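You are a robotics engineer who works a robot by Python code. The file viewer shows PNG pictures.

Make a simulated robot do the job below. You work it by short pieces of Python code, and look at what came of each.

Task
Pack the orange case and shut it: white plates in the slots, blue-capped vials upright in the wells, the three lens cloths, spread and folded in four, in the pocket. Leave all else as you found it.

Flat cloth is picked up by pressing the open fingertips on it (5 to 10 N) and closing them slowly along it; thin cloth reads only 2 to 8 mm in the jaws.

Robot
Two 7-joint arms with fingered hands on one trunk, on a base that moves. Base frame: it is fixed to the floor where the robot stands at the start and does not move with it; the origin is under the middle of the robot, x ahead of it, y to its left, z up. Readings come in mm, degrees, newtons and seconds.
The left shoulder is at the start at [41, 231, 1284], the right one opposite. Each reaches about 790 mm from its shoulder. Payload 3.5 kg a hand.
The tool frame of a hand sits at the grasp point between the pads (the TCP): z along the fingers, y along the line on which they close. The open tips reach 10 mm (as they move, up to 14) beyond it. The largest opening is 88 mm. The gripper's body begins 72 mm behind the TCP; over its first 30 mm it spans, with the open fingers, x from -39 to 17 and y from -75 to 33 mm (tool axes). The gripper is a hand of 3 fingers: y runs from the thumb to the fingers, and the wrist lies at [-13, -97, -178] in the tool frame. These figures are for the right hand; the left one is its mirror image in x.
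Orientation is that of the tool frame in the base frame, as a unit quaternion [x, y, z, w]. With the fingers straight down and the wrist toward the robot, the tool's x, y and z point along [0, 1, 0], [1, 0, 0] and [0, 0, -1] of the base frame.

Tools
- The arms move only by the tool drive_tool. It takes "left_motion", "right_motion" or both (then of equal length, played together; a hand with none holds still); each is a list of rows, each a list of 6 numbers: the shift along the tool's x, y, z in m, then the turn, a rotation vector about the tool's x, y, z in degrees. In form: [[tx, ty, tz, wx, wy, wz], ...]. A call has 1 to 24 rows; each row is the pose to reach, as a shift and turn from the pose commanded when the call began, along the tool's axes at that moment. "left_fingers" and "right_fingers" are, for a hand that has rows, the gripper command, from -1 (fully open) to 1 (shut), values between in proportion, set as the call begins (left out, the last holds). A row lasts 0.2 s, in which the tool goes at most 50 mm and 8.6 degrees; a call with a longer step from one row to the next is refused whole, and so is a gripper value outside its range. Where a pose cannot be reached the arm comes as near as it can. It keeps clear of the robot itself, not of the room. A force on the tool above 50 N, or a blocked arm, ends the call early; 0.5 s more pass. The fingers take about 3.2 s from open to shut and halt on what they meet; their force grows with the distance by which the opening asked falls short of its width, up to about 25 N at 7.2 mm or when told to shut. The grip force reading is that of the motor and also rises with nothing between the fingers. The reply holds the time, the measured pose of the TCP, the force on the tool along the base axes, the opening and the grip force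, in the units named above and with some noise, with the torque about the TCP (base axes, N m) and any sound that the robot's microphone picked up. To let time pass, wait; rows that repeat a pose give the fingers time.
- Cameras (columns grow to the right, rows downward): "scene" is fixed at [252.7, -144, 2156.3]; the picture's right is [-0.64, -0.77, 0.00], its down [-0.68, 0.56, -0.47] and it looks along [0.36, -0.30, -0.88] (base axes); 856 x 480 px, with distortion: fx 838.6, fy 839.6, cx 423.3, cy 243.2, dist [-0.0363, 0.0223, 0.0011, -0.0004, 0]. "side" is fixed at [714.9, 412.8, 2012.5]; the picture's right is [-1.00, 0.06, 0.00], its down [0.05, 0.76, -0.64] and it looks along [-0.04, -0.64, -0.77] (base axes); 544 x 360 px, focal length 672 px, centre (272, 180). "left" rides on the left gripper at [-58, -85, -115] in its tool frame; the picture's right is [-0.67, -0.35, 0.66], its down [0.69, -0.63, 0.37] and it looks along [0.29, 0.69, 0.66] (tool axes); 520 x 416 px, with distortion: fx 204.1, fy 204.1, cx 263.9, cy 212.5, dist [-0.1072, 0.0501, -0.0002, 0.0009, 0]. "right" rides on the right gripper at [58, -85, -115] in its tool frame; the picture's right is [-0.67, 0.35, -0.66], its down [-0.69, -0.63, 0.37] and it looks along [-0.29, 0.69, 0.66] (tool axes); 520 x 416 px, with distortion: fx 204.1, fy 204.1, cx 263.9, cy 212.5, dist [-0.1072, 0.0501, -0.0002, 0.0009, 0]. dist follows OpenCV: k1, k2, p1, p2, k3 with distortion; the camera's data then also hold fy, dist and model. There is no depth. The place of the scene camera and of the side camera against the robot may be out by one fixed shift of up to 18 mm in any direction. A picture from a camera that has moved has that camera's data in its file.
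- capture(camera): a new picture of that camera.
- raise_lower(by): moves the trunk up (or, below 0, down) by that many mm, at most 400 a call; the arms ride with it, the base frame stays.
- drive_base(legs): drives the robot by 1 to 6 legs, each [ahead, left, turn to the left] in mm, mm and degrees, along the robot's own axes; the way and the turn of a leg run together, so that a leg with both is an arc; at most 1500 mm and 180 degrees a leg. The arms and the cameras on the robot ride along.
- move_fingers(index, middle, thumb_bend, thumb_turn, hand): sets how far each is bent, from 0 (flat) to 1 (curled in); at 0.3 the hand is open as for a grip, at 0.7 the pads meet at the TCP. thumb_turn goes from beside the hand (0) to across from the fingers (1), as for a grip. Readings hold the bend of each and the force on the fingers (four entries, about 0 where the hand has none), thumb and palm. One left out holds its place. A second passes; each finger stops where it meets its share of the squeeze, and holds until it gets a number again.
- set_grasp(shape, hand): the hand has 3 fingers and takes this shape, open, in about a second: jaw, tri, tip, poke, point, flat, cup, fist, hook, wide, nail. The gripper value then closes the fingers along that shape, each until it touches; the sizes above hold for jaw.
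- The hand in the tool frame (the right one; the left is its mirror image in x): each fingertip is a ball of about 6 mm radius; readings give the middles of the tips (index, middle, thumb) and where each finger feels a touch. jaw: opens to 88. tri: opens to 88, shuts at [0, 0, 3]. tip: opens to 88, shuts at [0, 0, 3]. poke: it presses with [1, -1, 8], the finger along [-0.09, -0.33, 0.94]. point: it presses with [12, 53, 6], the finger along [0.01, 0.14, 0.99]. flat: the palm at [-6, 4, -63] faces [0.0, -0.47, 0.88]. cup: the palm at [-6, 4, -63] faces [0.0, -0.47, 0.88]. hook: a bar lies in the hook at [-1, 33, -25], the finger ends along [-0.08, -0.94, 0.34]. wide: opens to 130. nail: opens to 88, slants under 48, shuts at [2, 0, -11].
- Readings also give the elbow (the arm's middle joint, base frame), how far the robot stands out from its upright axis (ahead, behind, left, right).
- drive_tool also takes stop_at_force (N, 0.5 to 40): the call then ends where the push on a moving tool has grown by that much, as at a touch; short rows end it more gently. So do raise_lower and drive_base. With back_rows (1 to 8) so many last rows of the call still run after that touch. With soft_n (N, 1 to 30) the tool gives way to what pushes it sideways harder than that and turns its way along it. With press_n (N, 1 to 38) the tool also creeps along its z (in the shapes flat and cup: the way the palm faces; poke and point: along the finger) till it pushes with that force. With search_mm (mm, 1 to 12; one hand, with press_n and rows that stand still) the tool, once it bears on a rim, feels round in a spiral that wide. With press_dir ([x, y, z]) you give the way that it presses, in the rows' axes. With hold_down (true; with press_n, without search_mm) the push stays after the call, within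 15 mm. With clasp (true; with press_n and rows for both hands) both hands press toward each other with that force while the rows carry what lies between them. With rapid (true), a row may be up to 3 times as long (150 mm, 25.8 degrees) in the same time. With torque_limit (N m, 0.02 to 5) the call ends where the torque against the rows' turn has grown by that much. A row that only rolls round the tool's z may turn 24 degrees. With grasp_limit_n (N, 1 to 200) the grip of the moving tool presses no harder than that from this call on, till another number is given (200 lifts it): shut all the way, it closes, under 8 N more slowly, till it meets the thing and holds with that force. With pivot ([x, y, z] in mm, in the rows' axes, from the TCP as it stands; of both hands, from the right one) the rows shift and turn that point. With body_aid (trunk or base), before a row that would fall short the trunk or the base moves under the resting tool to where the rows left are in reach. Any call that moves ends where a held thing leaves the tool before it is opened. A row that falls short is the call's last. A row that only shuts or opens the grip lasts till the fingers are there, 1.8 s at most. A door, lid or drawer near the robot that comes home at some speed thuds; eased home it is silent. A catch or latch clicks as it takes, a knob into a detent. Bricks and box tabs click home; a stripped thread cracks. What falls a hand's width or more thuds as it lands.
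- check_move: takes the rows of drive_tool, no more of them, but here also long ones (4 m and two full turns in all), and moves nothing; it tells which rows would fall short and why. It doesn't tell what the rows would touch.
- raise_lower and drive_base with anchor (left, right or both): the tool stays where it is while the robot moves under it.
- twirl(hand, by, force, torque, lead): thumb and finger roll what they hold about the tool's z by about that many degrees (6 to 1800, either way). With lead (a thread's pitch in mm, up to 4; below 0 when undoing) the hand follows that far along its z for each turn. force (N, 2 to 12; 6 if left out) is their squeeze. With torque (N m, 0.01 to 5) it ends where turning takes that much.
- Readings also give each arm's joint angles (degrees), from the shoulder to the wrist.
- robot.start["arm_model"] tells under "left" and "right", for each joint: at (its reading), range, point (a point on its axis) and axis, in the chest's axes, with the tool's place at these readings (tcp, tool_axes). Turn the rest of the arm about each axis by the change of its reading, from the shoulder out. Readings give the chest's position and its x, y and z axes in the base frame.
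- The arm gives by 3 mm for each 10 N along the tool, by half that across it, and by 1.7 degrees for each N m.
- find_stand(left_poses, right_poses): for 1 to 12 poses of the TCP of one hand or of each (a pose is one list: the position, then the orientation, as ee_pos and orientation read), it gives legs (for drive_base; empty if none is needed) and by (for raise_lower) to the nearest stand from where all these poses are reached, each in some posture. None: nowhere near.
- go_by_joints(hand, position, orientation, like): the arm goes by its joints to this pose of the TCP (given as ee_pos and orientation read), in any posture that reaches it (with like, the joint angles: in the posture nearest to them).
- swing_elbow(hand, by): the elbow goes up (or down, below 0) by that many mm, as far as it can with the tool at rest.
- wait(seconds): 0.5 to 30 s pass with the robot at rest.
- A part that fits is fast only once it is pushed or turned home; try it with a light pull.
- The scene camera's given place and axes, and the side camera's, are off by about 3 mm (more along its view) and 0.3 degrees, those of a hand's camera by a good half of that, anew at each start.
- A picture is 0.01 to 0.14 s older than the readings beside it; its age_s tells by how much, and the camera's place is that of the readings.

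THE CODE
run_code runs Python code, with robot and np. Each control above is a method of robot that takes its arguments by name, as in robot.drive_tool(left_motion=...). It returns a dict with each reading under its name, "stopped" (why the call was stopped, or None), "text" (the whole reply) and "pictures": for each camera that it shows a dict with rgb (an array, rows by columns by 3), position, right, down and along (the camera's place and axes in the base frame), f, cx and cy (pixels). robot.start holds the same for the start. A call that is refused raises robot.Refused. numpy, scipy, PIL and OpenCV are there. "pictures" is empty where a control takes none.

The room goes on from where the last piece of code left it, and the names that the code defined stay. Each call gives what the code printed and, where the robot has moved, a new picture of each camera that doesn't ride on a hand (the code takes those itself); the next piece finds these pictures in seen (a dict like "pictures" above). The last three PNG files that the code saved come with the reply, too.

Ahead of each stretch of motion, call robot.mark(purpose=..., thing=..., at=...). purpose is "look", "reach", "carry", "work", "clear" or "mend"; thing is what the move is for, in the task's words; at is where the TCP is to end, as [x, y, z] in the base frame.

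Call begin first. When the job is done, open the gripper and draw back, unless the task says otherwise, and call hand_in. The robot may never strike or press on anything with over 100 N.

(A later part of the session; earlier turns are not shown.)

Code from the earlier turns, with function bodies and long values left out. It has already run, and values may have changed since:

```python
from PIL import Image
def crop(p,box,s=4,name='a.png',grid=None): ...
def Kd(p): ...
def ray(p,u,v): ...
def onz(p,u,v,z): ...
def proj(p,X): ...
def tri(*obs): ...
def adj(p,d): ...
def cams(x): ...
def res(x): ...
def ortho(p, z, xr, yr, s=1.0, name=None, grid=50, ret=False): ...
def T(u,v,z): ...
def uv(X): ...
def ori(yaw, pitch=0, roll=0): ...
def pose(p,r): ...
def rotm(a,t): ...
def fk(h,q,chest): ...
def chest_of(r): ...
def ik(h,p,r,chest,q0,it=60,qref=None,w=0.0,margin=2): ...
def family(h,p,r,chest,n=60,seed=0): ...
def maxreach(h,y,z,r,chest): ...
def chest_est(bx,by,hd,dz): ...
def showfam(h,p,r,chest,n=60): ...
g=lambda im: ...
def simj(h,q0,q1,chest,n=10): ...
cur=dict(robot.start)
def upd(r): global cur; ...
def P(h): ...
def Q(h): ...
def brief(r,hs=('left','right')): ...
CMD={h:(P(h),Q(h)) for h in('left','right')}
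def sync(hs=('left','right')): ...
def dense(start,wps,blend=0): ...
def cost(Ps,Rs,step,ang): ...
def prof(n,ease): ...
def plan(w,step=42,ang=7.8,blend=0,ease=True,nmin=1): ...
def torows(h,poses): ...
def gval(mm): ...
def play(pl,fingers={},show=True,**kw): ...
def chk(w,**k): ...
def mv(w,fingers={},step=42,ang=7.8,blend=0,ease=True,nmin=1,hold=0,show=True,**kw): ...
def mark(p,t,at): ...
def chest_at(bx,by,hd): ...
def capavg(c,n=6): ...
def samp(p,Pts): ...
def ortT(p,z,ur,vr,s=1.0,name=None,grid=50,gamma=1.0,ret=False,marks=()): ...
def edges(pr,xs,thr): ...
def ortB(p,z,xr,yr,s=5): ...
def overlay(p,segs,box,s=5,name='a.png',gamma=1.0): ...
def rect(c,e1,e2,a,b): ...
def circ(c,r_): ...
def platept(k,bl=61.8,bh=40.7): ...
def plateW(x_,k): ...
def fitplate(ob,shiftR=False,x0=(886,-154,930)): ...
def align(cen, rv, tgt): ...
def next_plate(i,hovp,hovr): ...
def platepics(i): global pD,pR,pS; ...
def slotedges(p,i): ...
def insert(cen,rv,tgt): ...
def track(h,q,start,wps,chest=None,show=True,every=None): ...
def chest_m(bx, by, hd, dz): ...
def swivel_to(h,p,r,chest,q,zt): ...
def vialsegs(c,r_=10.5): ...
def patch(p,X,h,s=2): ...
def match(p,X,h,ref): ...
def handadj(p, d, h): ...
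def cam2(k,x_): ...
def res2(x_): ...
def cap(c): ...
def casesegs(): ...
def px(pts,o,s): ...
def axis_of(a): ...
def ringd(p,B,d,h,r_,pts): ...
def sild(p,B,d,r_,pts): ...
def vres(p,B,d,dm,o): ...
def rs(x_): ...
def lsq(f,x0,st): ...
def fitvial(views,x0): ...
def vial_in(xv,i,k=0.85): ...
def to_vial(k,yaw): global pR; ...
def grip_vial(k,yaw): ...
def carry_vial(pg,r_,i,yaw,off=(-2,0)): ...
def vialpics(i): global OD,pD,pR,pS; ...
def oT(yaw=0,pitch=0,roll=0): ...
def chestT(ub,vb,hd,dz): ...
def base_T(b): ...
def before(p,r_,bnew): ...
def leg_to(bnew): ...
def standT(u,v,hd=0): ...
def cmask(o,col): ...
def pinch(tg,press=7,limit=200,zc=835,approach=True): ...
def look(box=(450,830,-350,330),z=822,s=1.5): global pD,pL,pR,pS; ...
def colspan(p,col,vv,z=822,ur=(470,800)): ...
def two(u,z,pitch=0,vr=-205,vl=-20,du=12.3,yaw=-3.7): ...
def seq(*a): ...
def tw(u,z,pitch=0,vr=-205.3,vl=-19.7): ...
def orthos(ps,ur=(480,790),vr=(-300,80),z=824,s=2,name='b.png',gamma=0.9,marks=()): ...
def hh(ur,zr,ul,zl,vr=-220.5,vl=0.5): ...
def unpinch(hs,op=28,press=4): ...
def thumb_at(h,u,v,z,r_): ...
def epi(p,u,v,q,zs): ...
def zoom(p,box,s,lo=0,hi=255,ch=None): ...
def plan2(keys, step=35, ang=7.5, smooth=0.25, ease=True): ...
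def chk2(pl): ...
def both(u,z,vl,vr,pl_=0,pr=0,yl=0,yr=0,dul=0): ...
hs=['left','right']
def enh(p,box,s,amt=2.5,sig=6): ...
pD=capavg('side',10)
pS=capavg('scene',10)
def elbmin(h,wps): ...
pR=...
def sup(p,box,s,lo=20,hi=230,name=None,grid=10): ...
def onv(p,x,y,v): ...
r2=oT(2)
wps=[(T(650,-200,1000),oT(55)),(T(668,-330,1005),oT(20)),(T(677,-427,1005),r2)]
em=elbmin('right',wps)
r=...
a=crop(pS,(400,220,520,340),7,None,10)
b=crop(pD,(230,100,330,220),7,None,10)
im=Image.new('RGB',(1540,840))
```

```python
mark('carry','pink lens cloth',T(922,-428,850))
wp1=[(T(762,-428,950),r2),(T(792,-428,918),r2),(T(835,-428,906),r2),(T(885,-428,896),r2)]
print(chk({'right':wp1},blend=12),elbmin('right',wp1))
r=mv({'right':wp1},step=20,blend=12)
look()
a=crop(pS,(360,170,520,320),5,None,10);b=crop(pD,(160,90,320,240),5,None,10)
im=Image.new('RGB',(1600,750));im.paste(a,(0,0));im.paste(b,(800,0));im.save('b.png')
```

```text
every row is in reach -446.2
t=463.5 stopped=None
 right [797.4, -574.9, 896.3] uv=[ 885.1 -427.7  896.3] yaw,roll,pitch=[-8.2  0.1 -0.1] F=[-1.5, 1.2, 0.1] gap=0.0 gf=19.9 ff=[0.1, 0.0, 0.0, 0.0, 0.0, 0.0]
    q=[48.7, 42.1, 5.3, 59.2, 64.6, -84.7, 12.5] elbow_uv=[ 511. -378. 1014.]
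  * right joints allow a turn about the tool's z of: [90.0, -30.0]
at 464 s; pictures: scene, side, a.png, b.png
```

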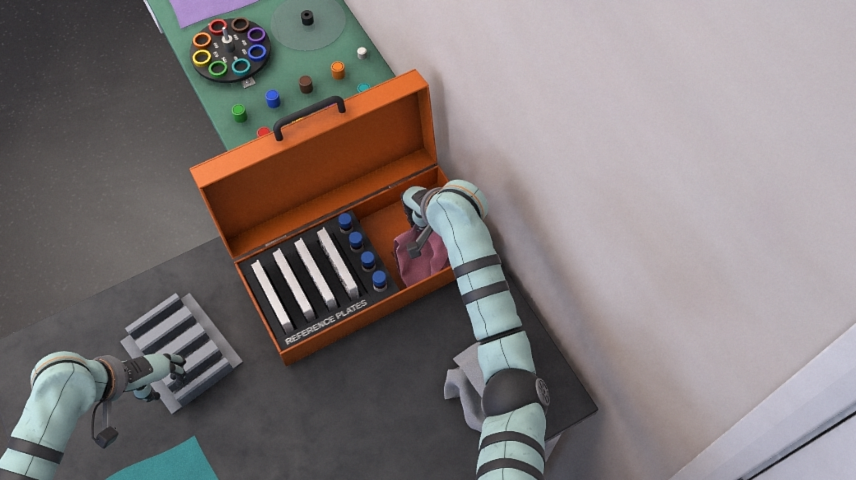

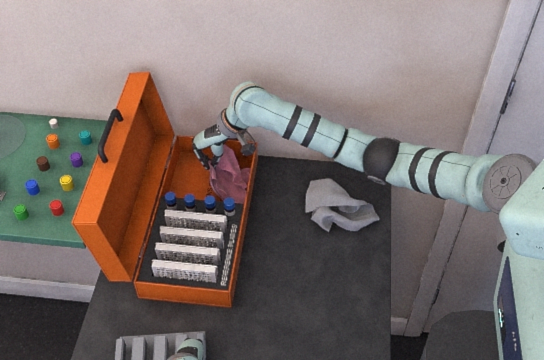

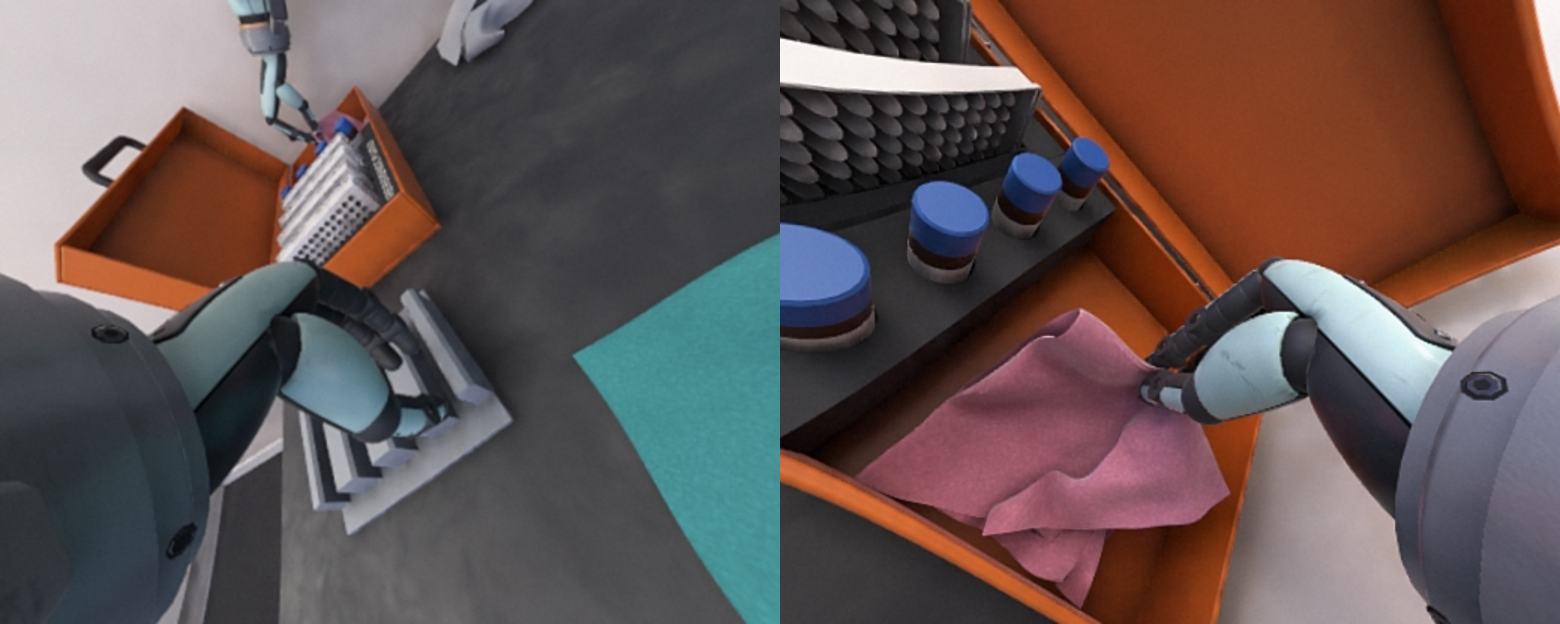

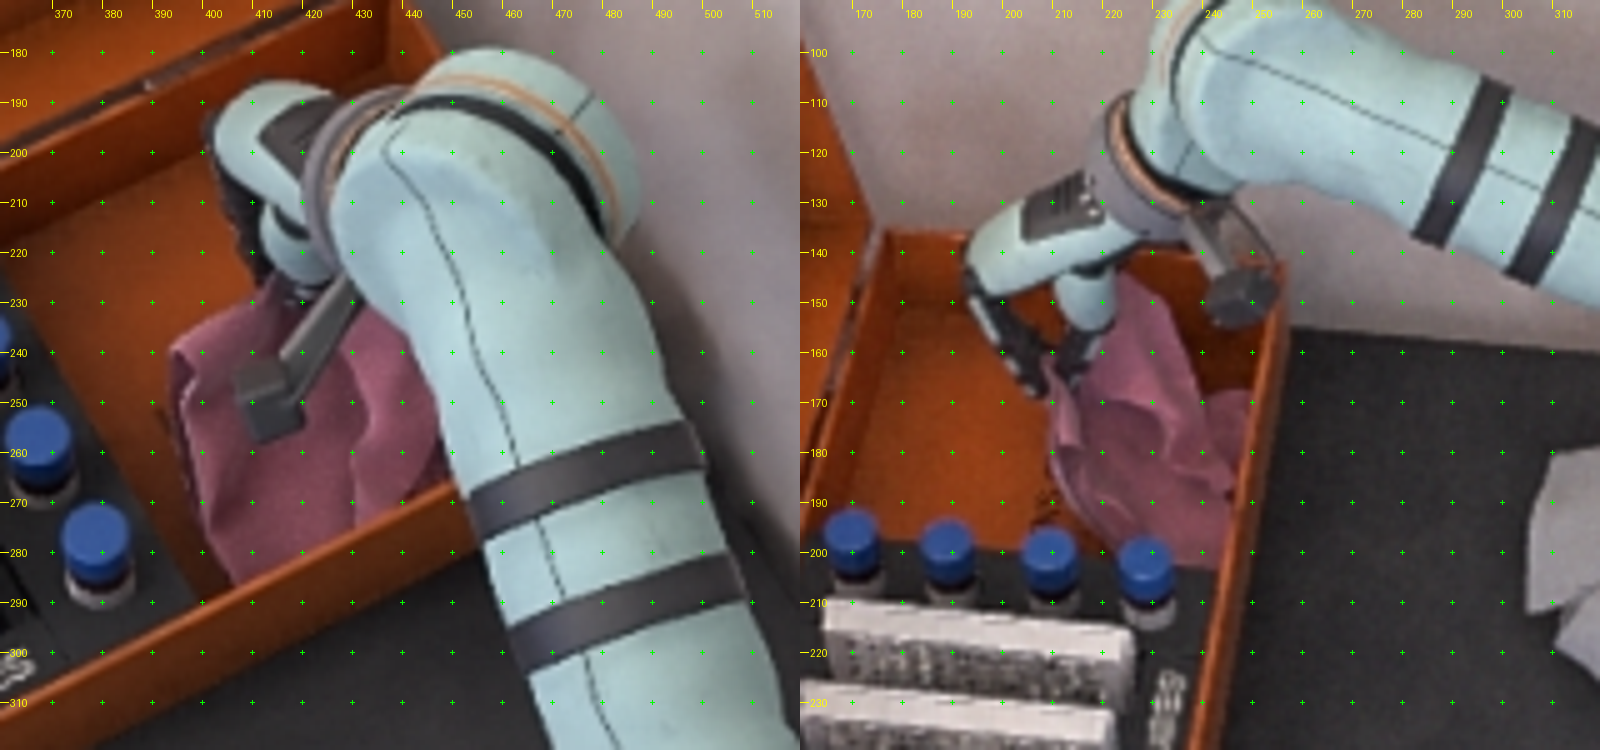

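```python
wp2=[(T(912,-426,878),r2),(T(922,-425,858),r2),(T(922,-425,846),r2)]
print(chk({'right':wp2},blend=8))
r=mv({'right':wp2},step=14,blend=8)
look()
a=crop(pS,(360,170,520,320),5,None,10);b=crop(pD,(160,90,320,240),5,None,10)
im=Image.new('RGB',(1600,750));im.paste(a,(0,0));im.paste(b,(800,0));im.save('b.png')
```

```text
every row is in reach
t=465.5 stopped=None
 right [834.7, -579.4, 846.1] uv=[ 922.6 -425.7  846.1] yaw,roll,pitch=[-8.2  0.2 -0. ] F=[-0.4, 0.4, 3.2] gap=0.0 gf=20.2 ff=[0.0, 0.0, 0.1, 0.0, 0.0, 0.1]
    q=[59.3, 38.3, 1.8, 32.8, 59.0, -66.7, -3.8] elbow_uv=[ 551. -347. 1044.]
  * right joints allow a turn about the tool's z of: [60.0, 0.0]
at 466 s; pictures: scene, side, a.png, b.png
```

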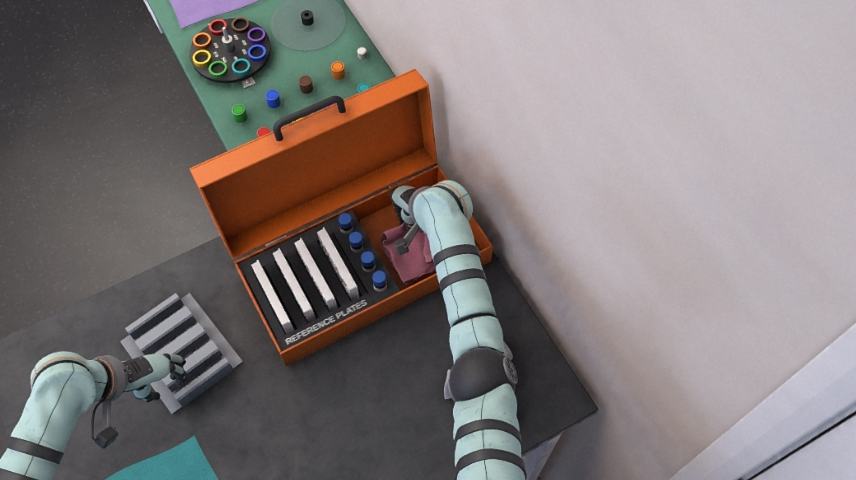

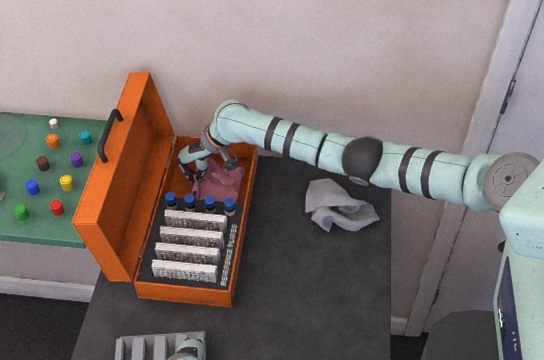

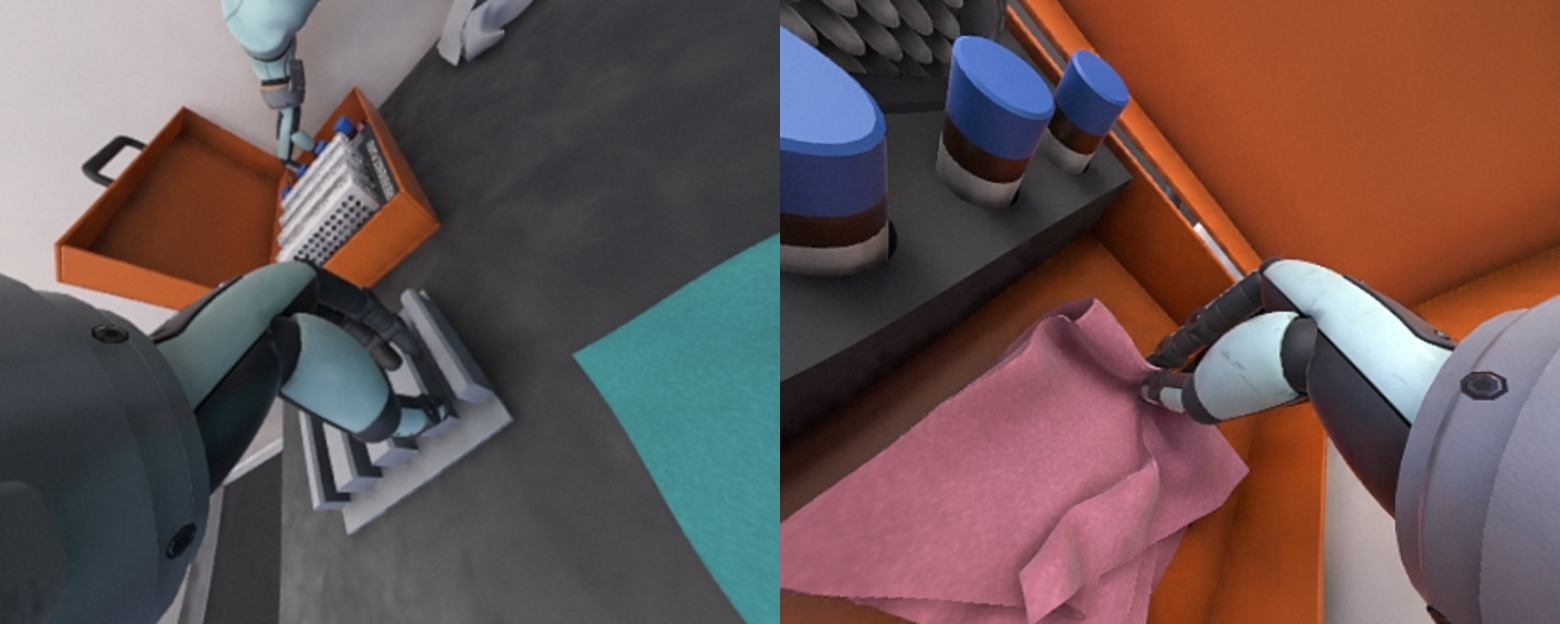

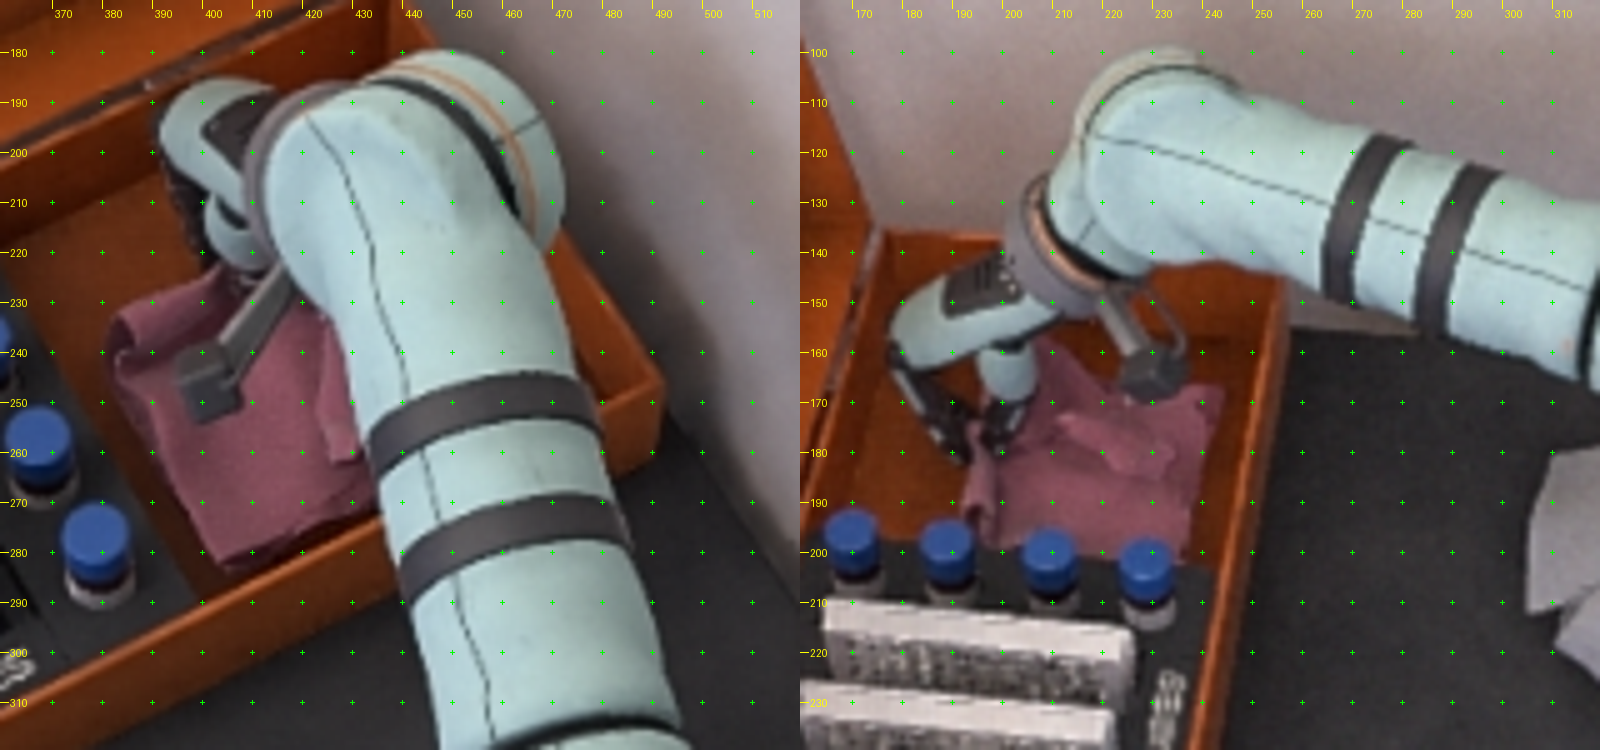

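```python
mark('clear','pink lens cloth',T(915,-425,885))
r=play({'right':[CMD['right']]*6},{'right':gval(30)})
p=capavg('right',4);pD=capavg('side',3)
Image.fromarray(p['rgb']).resize((1040,832),Image.BICUBIC).save('a.png')
crop(pD,(160,120,280,220),8,'b.png',10)
```

```text
t=467.7 stopped=None
 right [834.7, -579.6, 846.0] uv=[ 922.7 -425.9  846. ] yaw,roll,pitch=[-8.2  0.2 -0. ] F=[-0.5, 0.5, 2.8] gap=29.2 gf=0.1 ff=[0.1, 0.0, 0.0, 0.1, 0.0, 0.0]
    q=[59.3, 38.3, 1.8, 32.8, 59.0, -66.7, -3.7] elbow_uv=[ 551. -347. 1044.]
  * left_mean force: [5.28, -1.29, -2.2]
  * right_mean force: [-0.36, 0.43, 2.9]
  * right joints allow a turn about the tool's z of: [60.0, 0.0]
at 468 s; pictures: scene, side, a.png, b.png
```

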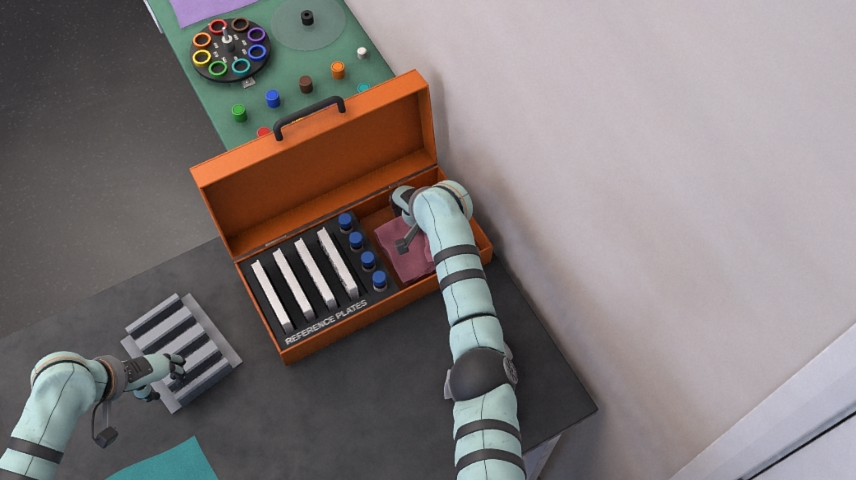

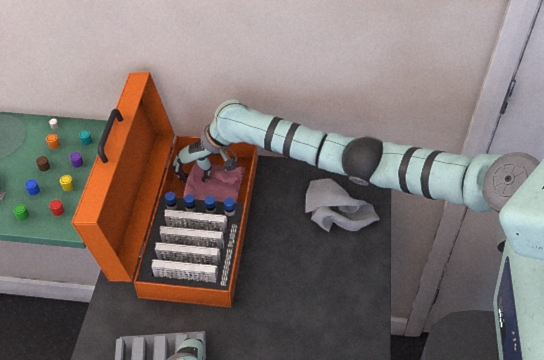

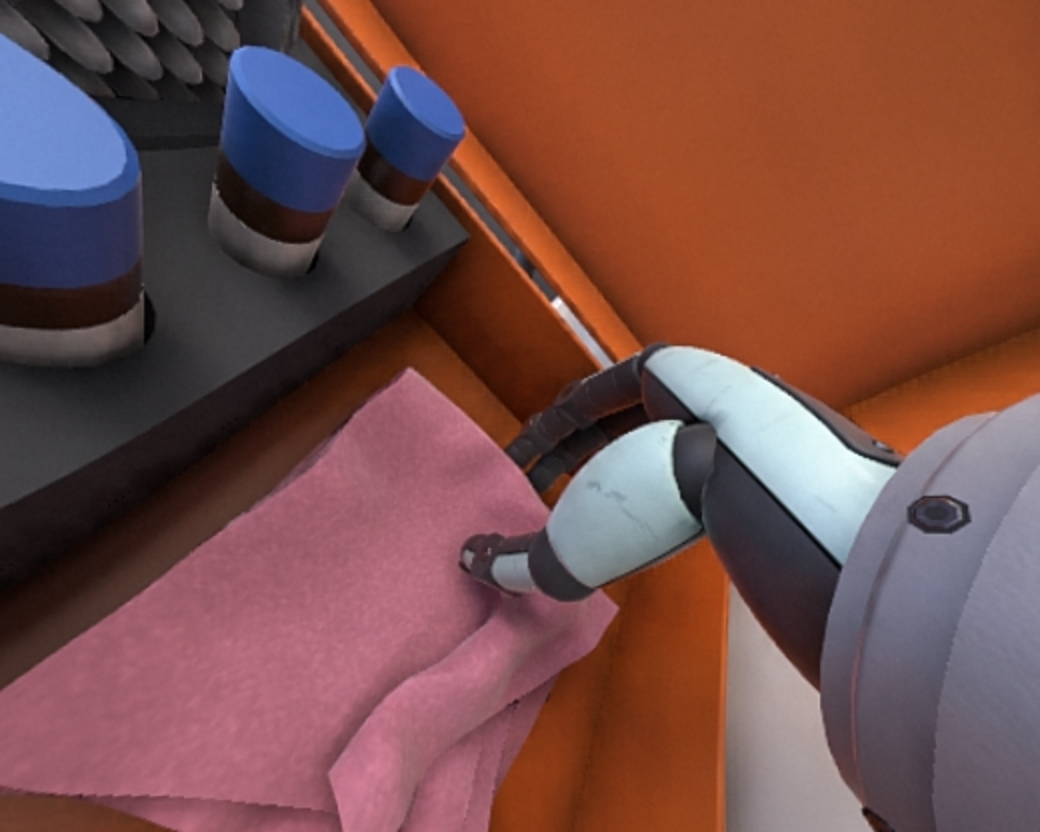

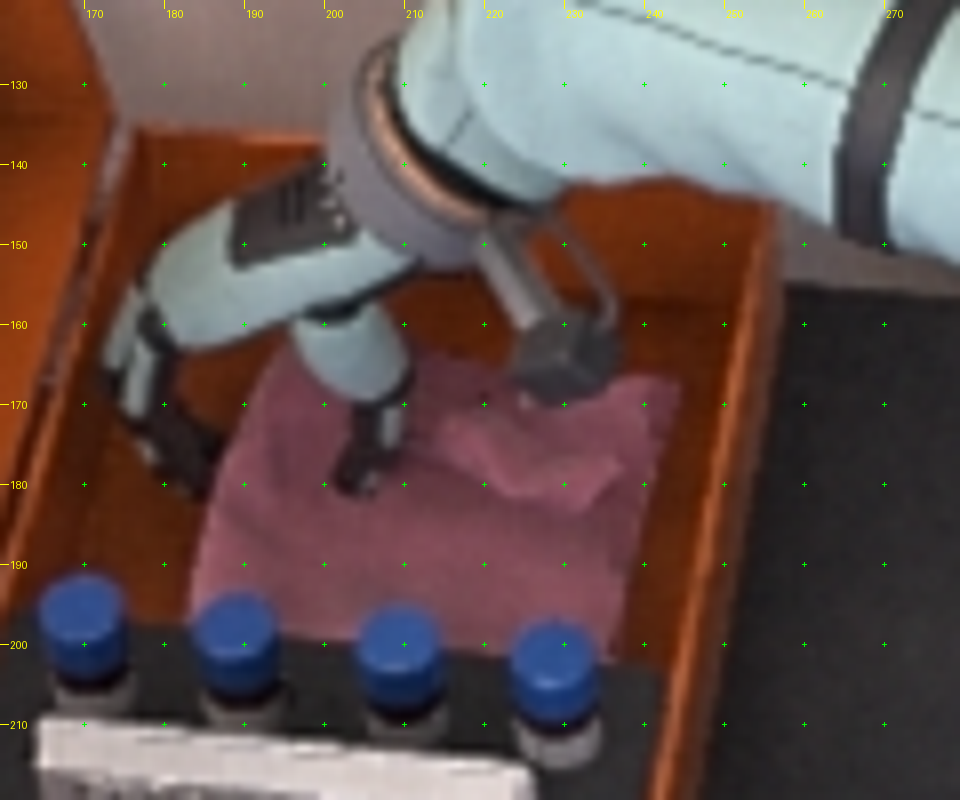

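```python
pR1=p
w={'right':[(T(924,-426,872),r2),(T(880,-450,900),r2)]}
print(chk(w,blend=8),elbmin('right',w['right']))
mark('clear','pink lens cloth',T(880,-450,900))
r=mv(w,step=24,blend=8)
look()
pR2=pR
orthos([pR1,pR,pS,pD],(780,990),(-530,-330),834,3)
```

```text
every row is in reach -383.9
t=469.2 stopped=None
 right [788.4, -595.5, 900.2] uv=[ 879.8 -449.5  900.2] yaw,roll,pitch=[-8.2  0.  -0. ] F=[-0.4, 1.1, -0.9] gap=29.2 gf=0.0 ff=[0.0, 0.0, 0.1, 0.1, 0.0, 0.0]
    q=[48.8, 43.8, 6.8, 57.1, 66.0, -84.6, 9.5] elbow_uv=[ 510. -385. 1020.]
  * right joints allow a turn about the tool's z of: [90.0, -30.0]
at 469 s; pictures: scene, side, a.png, b.png
```

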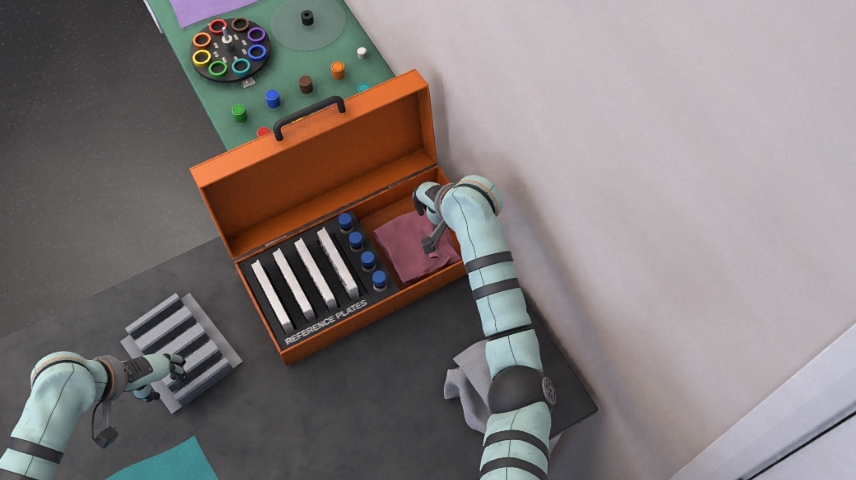

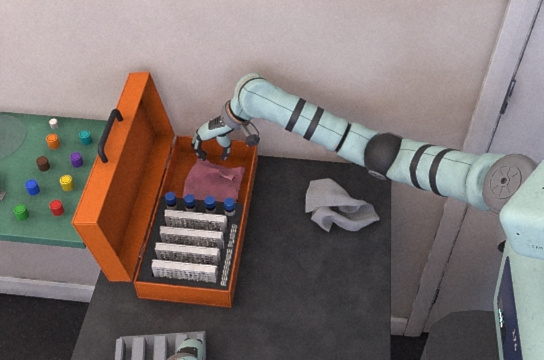

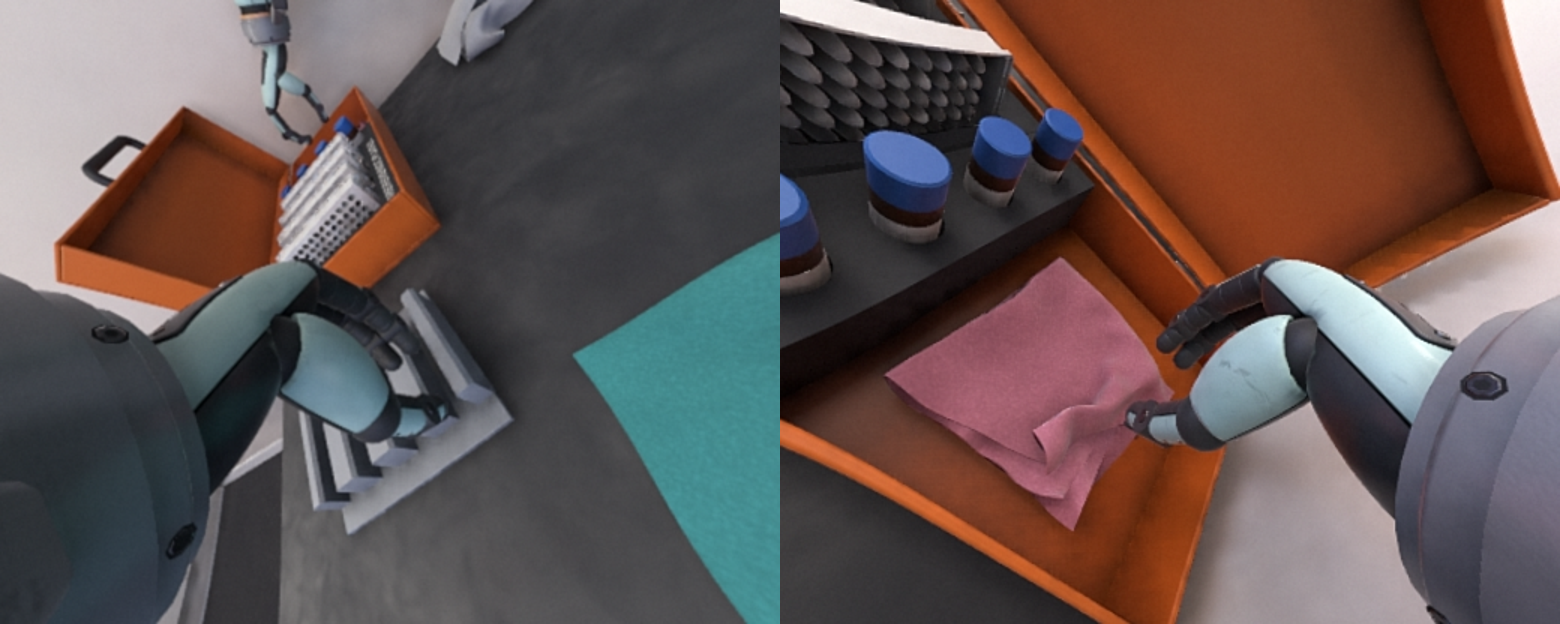

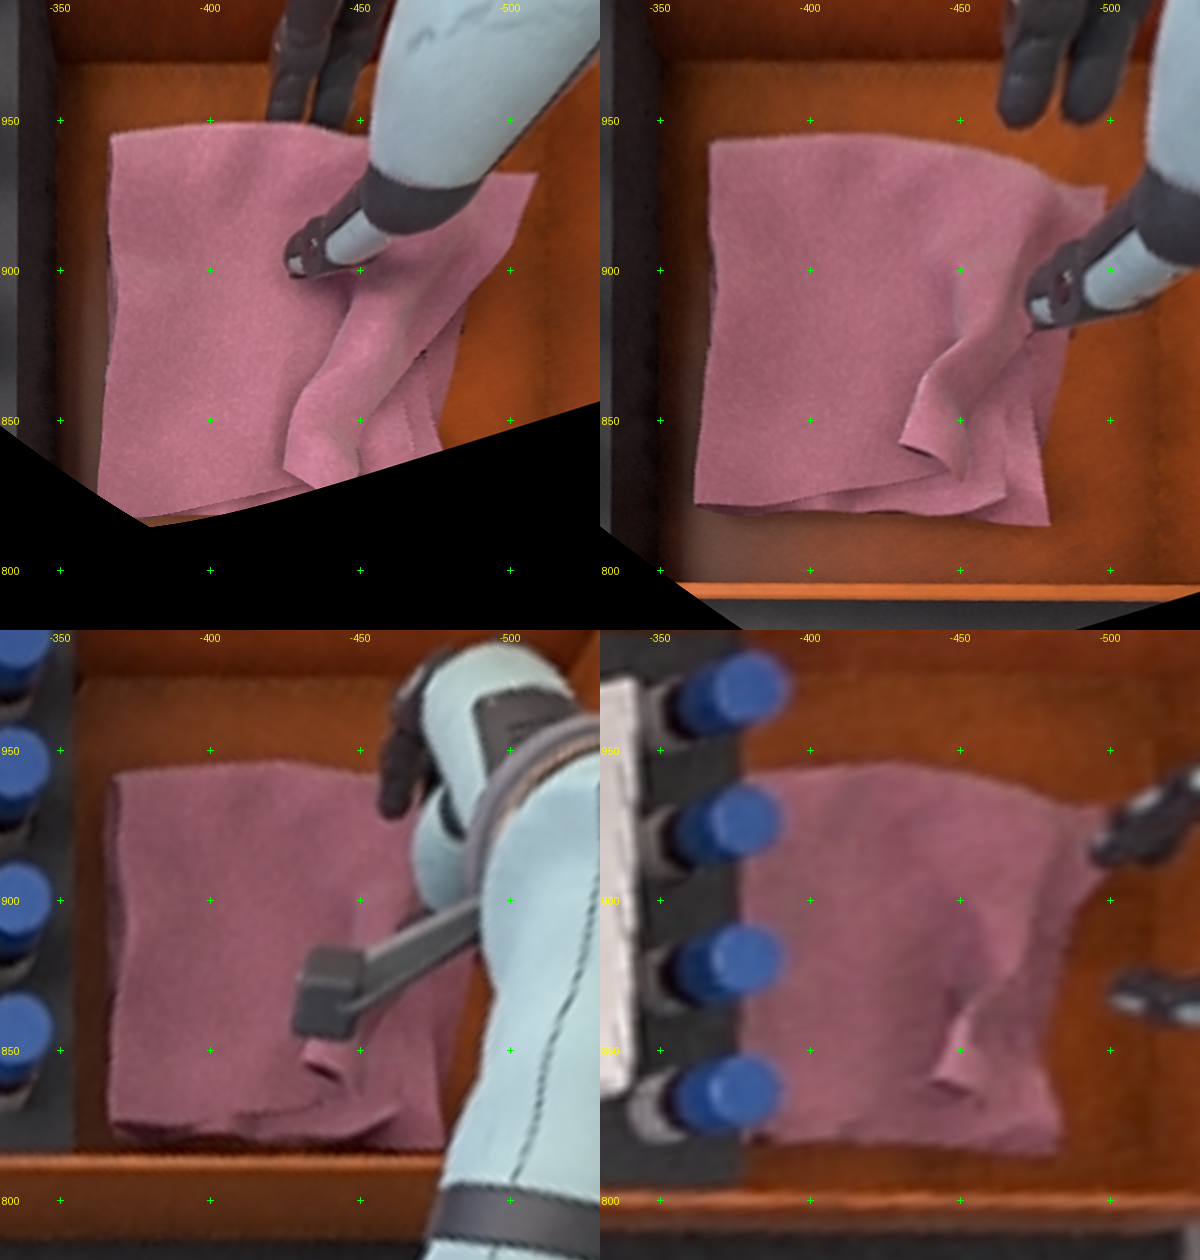

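```python
a=sup(pR1,(120,300,290,416),6,grid=10);b=sup(pR2,(110,240,280,356),6,grid=10)
im=Image.new('RGB',(1020,1392));im.paste(a,(0,0));im.paste(b,(0,696));im.save('a.png')
```

```text
at 469 s; pictures: a.png
```

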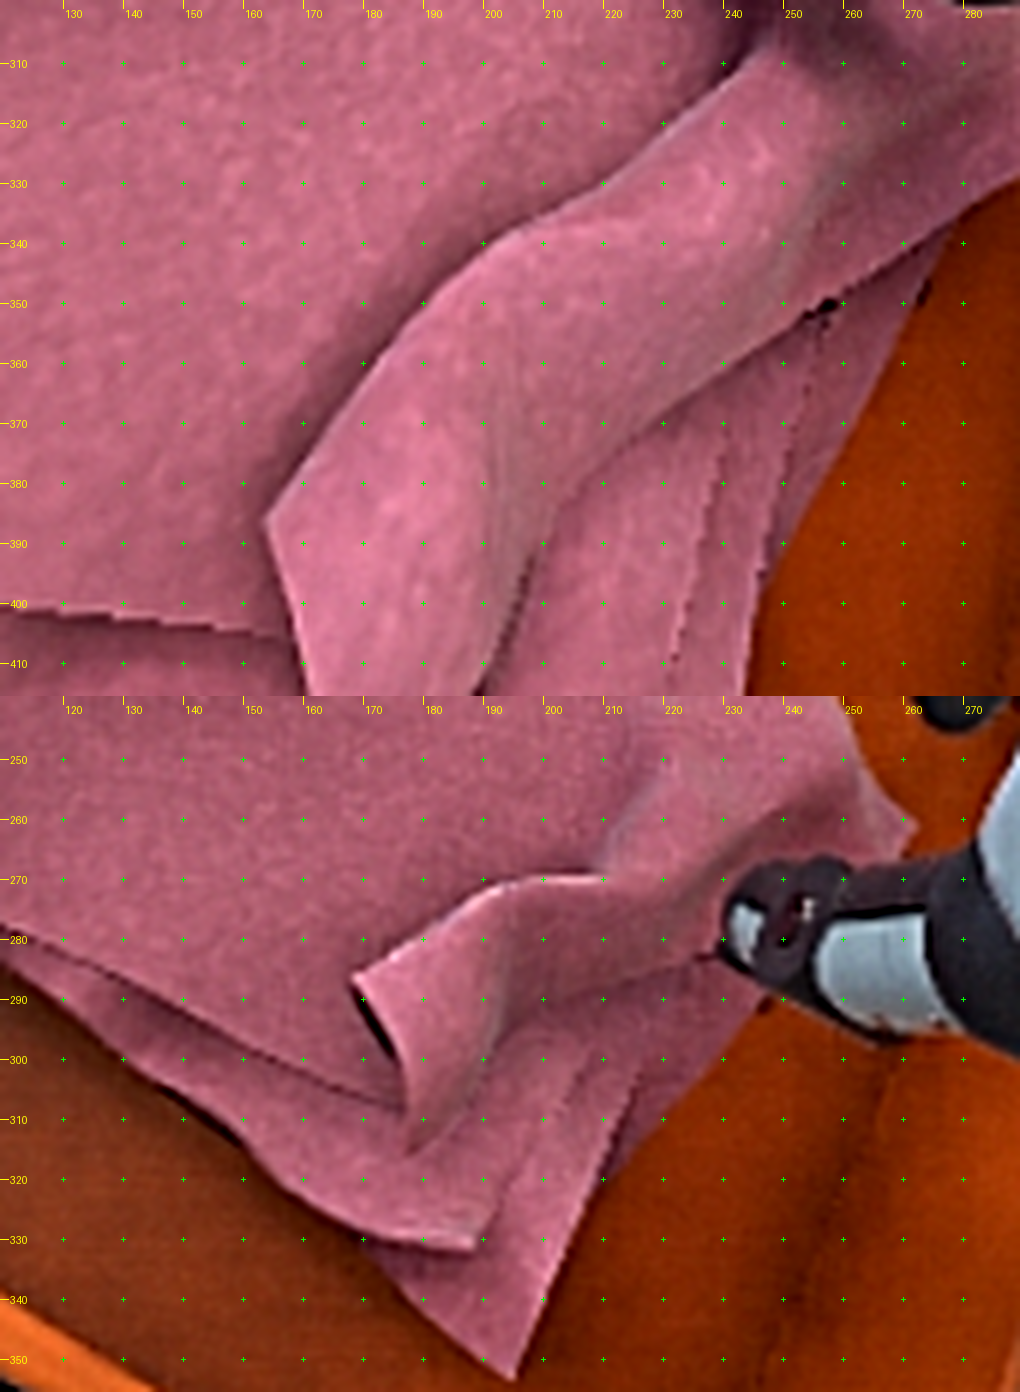

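```python
for n,a,b in [('nose',(164,386),(168,287)),('crest',(203,339),(194,271)),('dot',(257,350),(228,283)),('edge',(273,348),(237,291)),('hem',(212,385),(195,294))]:
    X,e=tri((pR1,*a),(pR2,*b));print(n,uv(X),e)
print(epi(pR2,178,316,[pS,pD],[830,834,838]))
print(epi(pR2,189,331,[pS,pD],[830,834,838,842]))
X,e=tri((pR2,189,331),(pS,*proj(pS,T(830,-463,834))));print(uv(X),e)
X,e=tri((pR2,168,287),(pD,*proj(pD,T(840,-440,834))));print(uv(X),e)
```

```text
nose [ 836.8 -424.3  843.3] [4.3, 4.3]
crest [ 864.  -436.5  830.1] [4.9, 4.9]
dot [ 874.9 -471.   836.4] [3.1, 3.1]
edge [ 883.6 -492.2  824.1] [0.1, 0.1]
hem [ 846.  -447.   842.3] [3.4, 3.4]
[(830, [830.0, -452.0], [[444.2, 259.9], [236.4, 177.8]]), (834, [830.0, -450.0], [[443.9, 259.6], [236.6, 177.1]]), (838, [829.0, -449.0], [[443.6, 259.2], [236.8, 176.4]])]
[(830, [826.0, -467.0], [[452.9, 258.0], [239.2, 172.9]]), (834, [826.0, -465.0], [[452.4, 257.7], [239.3, 172.3]]), (838, [825.0, -464.0], [[451.9, 257.4], [239.5, 171.7]]), (842, [824.0, -462.0], [[451.4, 257.0], [239.6, 171.1]])]
[ 822.2 -457.8  853.1] [0.1, 0.1]
[ 837.4 -426.3  850.8] [0.3, 0.3]
at 469 s; pictures: none, as the robot has not moved
```

```python
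rb=oT(-24)
wp=[(T(864,-418,872),rb),(T(862,-421,847),rb),(T(858,-477,845),rb),(T(858,-476,872),rb),(T(850,-455,905),oT(-10))]
print(chk({'right':wp},blend=5),elbmin('right',wp))
track('right',cur['right_joint angles'],CMD['right'],wp)
```

```text
every row is in reach -397.0
[ 864. -418.  872.] q [ 42.  37.   4.  72.  46. -89.  48.] err 0.3 el [ 494. -366.  976.] wr [ 770. -390. 1050.]
[ 862. -421.  847.] q [ 40.  37.   3.  70.  44. -85.  46.] err 0.3 el [ 488. -365.  970.] wr [ 768. -393. 1025.]
[ 858. -477.  845.] q [ 41.  42.   5.  61.  47. -78.  37.] err 0.0 el [ 487. -384.  987.] wr [ 764. -449. 1023.]
[ 858. -476.  872.] q [ 42.  42.   6.  64.  49. -83.  39.] err 0.1 el [ 490. -387.  993.] wr [ 764. -448. 1050.]
[ 850. -455.  905.] q [ 41.  45.   8.  70.  61. -89.  28.] err 0.1 el [ 483. -397.  998.] wr [ 752. -451. 1083.]
min elbow v -397.0
at 469 s; pictures: scene, side
```

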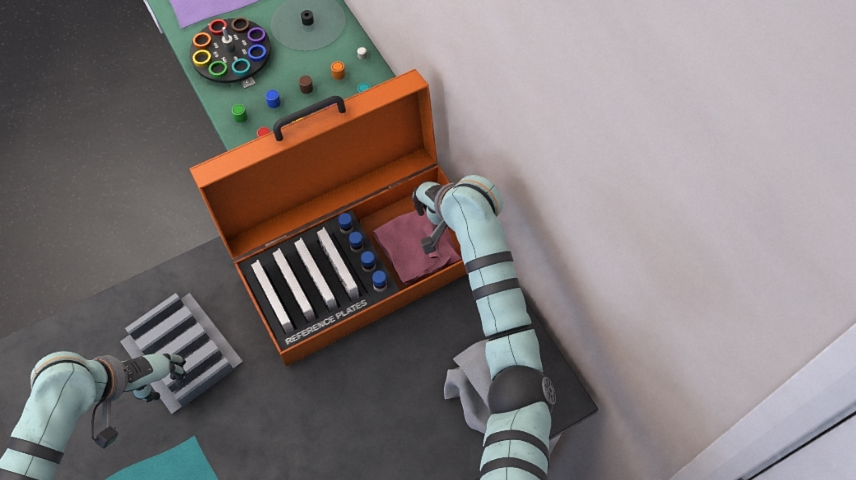

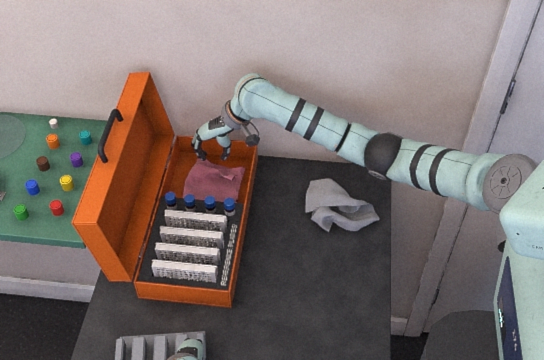

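```python
mark('work','pink lens cloth',T(858,-477,845))
r=mv({'right':wp[:2]},step=22,blend=8,show=False)
r=mv({'right':wp[2:3]},step=12)
p1=capavg('right',3)
mark('clear','pink lens cloth',wp[-1][0])
r=mv({'right':wp[3:]},step=22,blend=8)
look()
orthos([p1,pR,pS,pD],(780,990),(-530,-330),834,3)
```

```text
t=473.1 stopped=None
 right [762.1, -619.3, 845.4] uv=[ 858.1 -477.6  845.4] yaw,roll,pitch=[-34.1   0.1   0.1] F=[-0.1, 1.8, -1.4] gap=29.2 gf=0.1 ff=[0.0, 0.0, 0.0, 0.1, 0.1, 0.0]
    q=[40.8, 41.4, 5.2, 62.7, 47.3, -79.0, 37.7] elbow_uv=[ 483. -385.  986.]
  * right joints allow a turn about the tool's z of: [70.0, -50.0]
t=474.2 stopped=None
 right [758.4, -595.6, 905.4] uv=[ 850.3 -454.9  905.4] yaw,roll,pitch=[-20.1  -0.1   0.3] F=[-1.3, 0.1, -1.4] gap=29.2 gf=0.0 ff=[0.1, 0.1, 0.0, 0.0, 0.0, 0.1]
    q=[40.9, 44.5, 7.9, 71.7, 61.3, -89.9, 29.3] elbow_uv=[ 479. -398.  997.]
  * right joints allow a turn about the tool's z of: [100.0, -50.0]
at 474 s; pictures: scene, side, a.png, b.png
```

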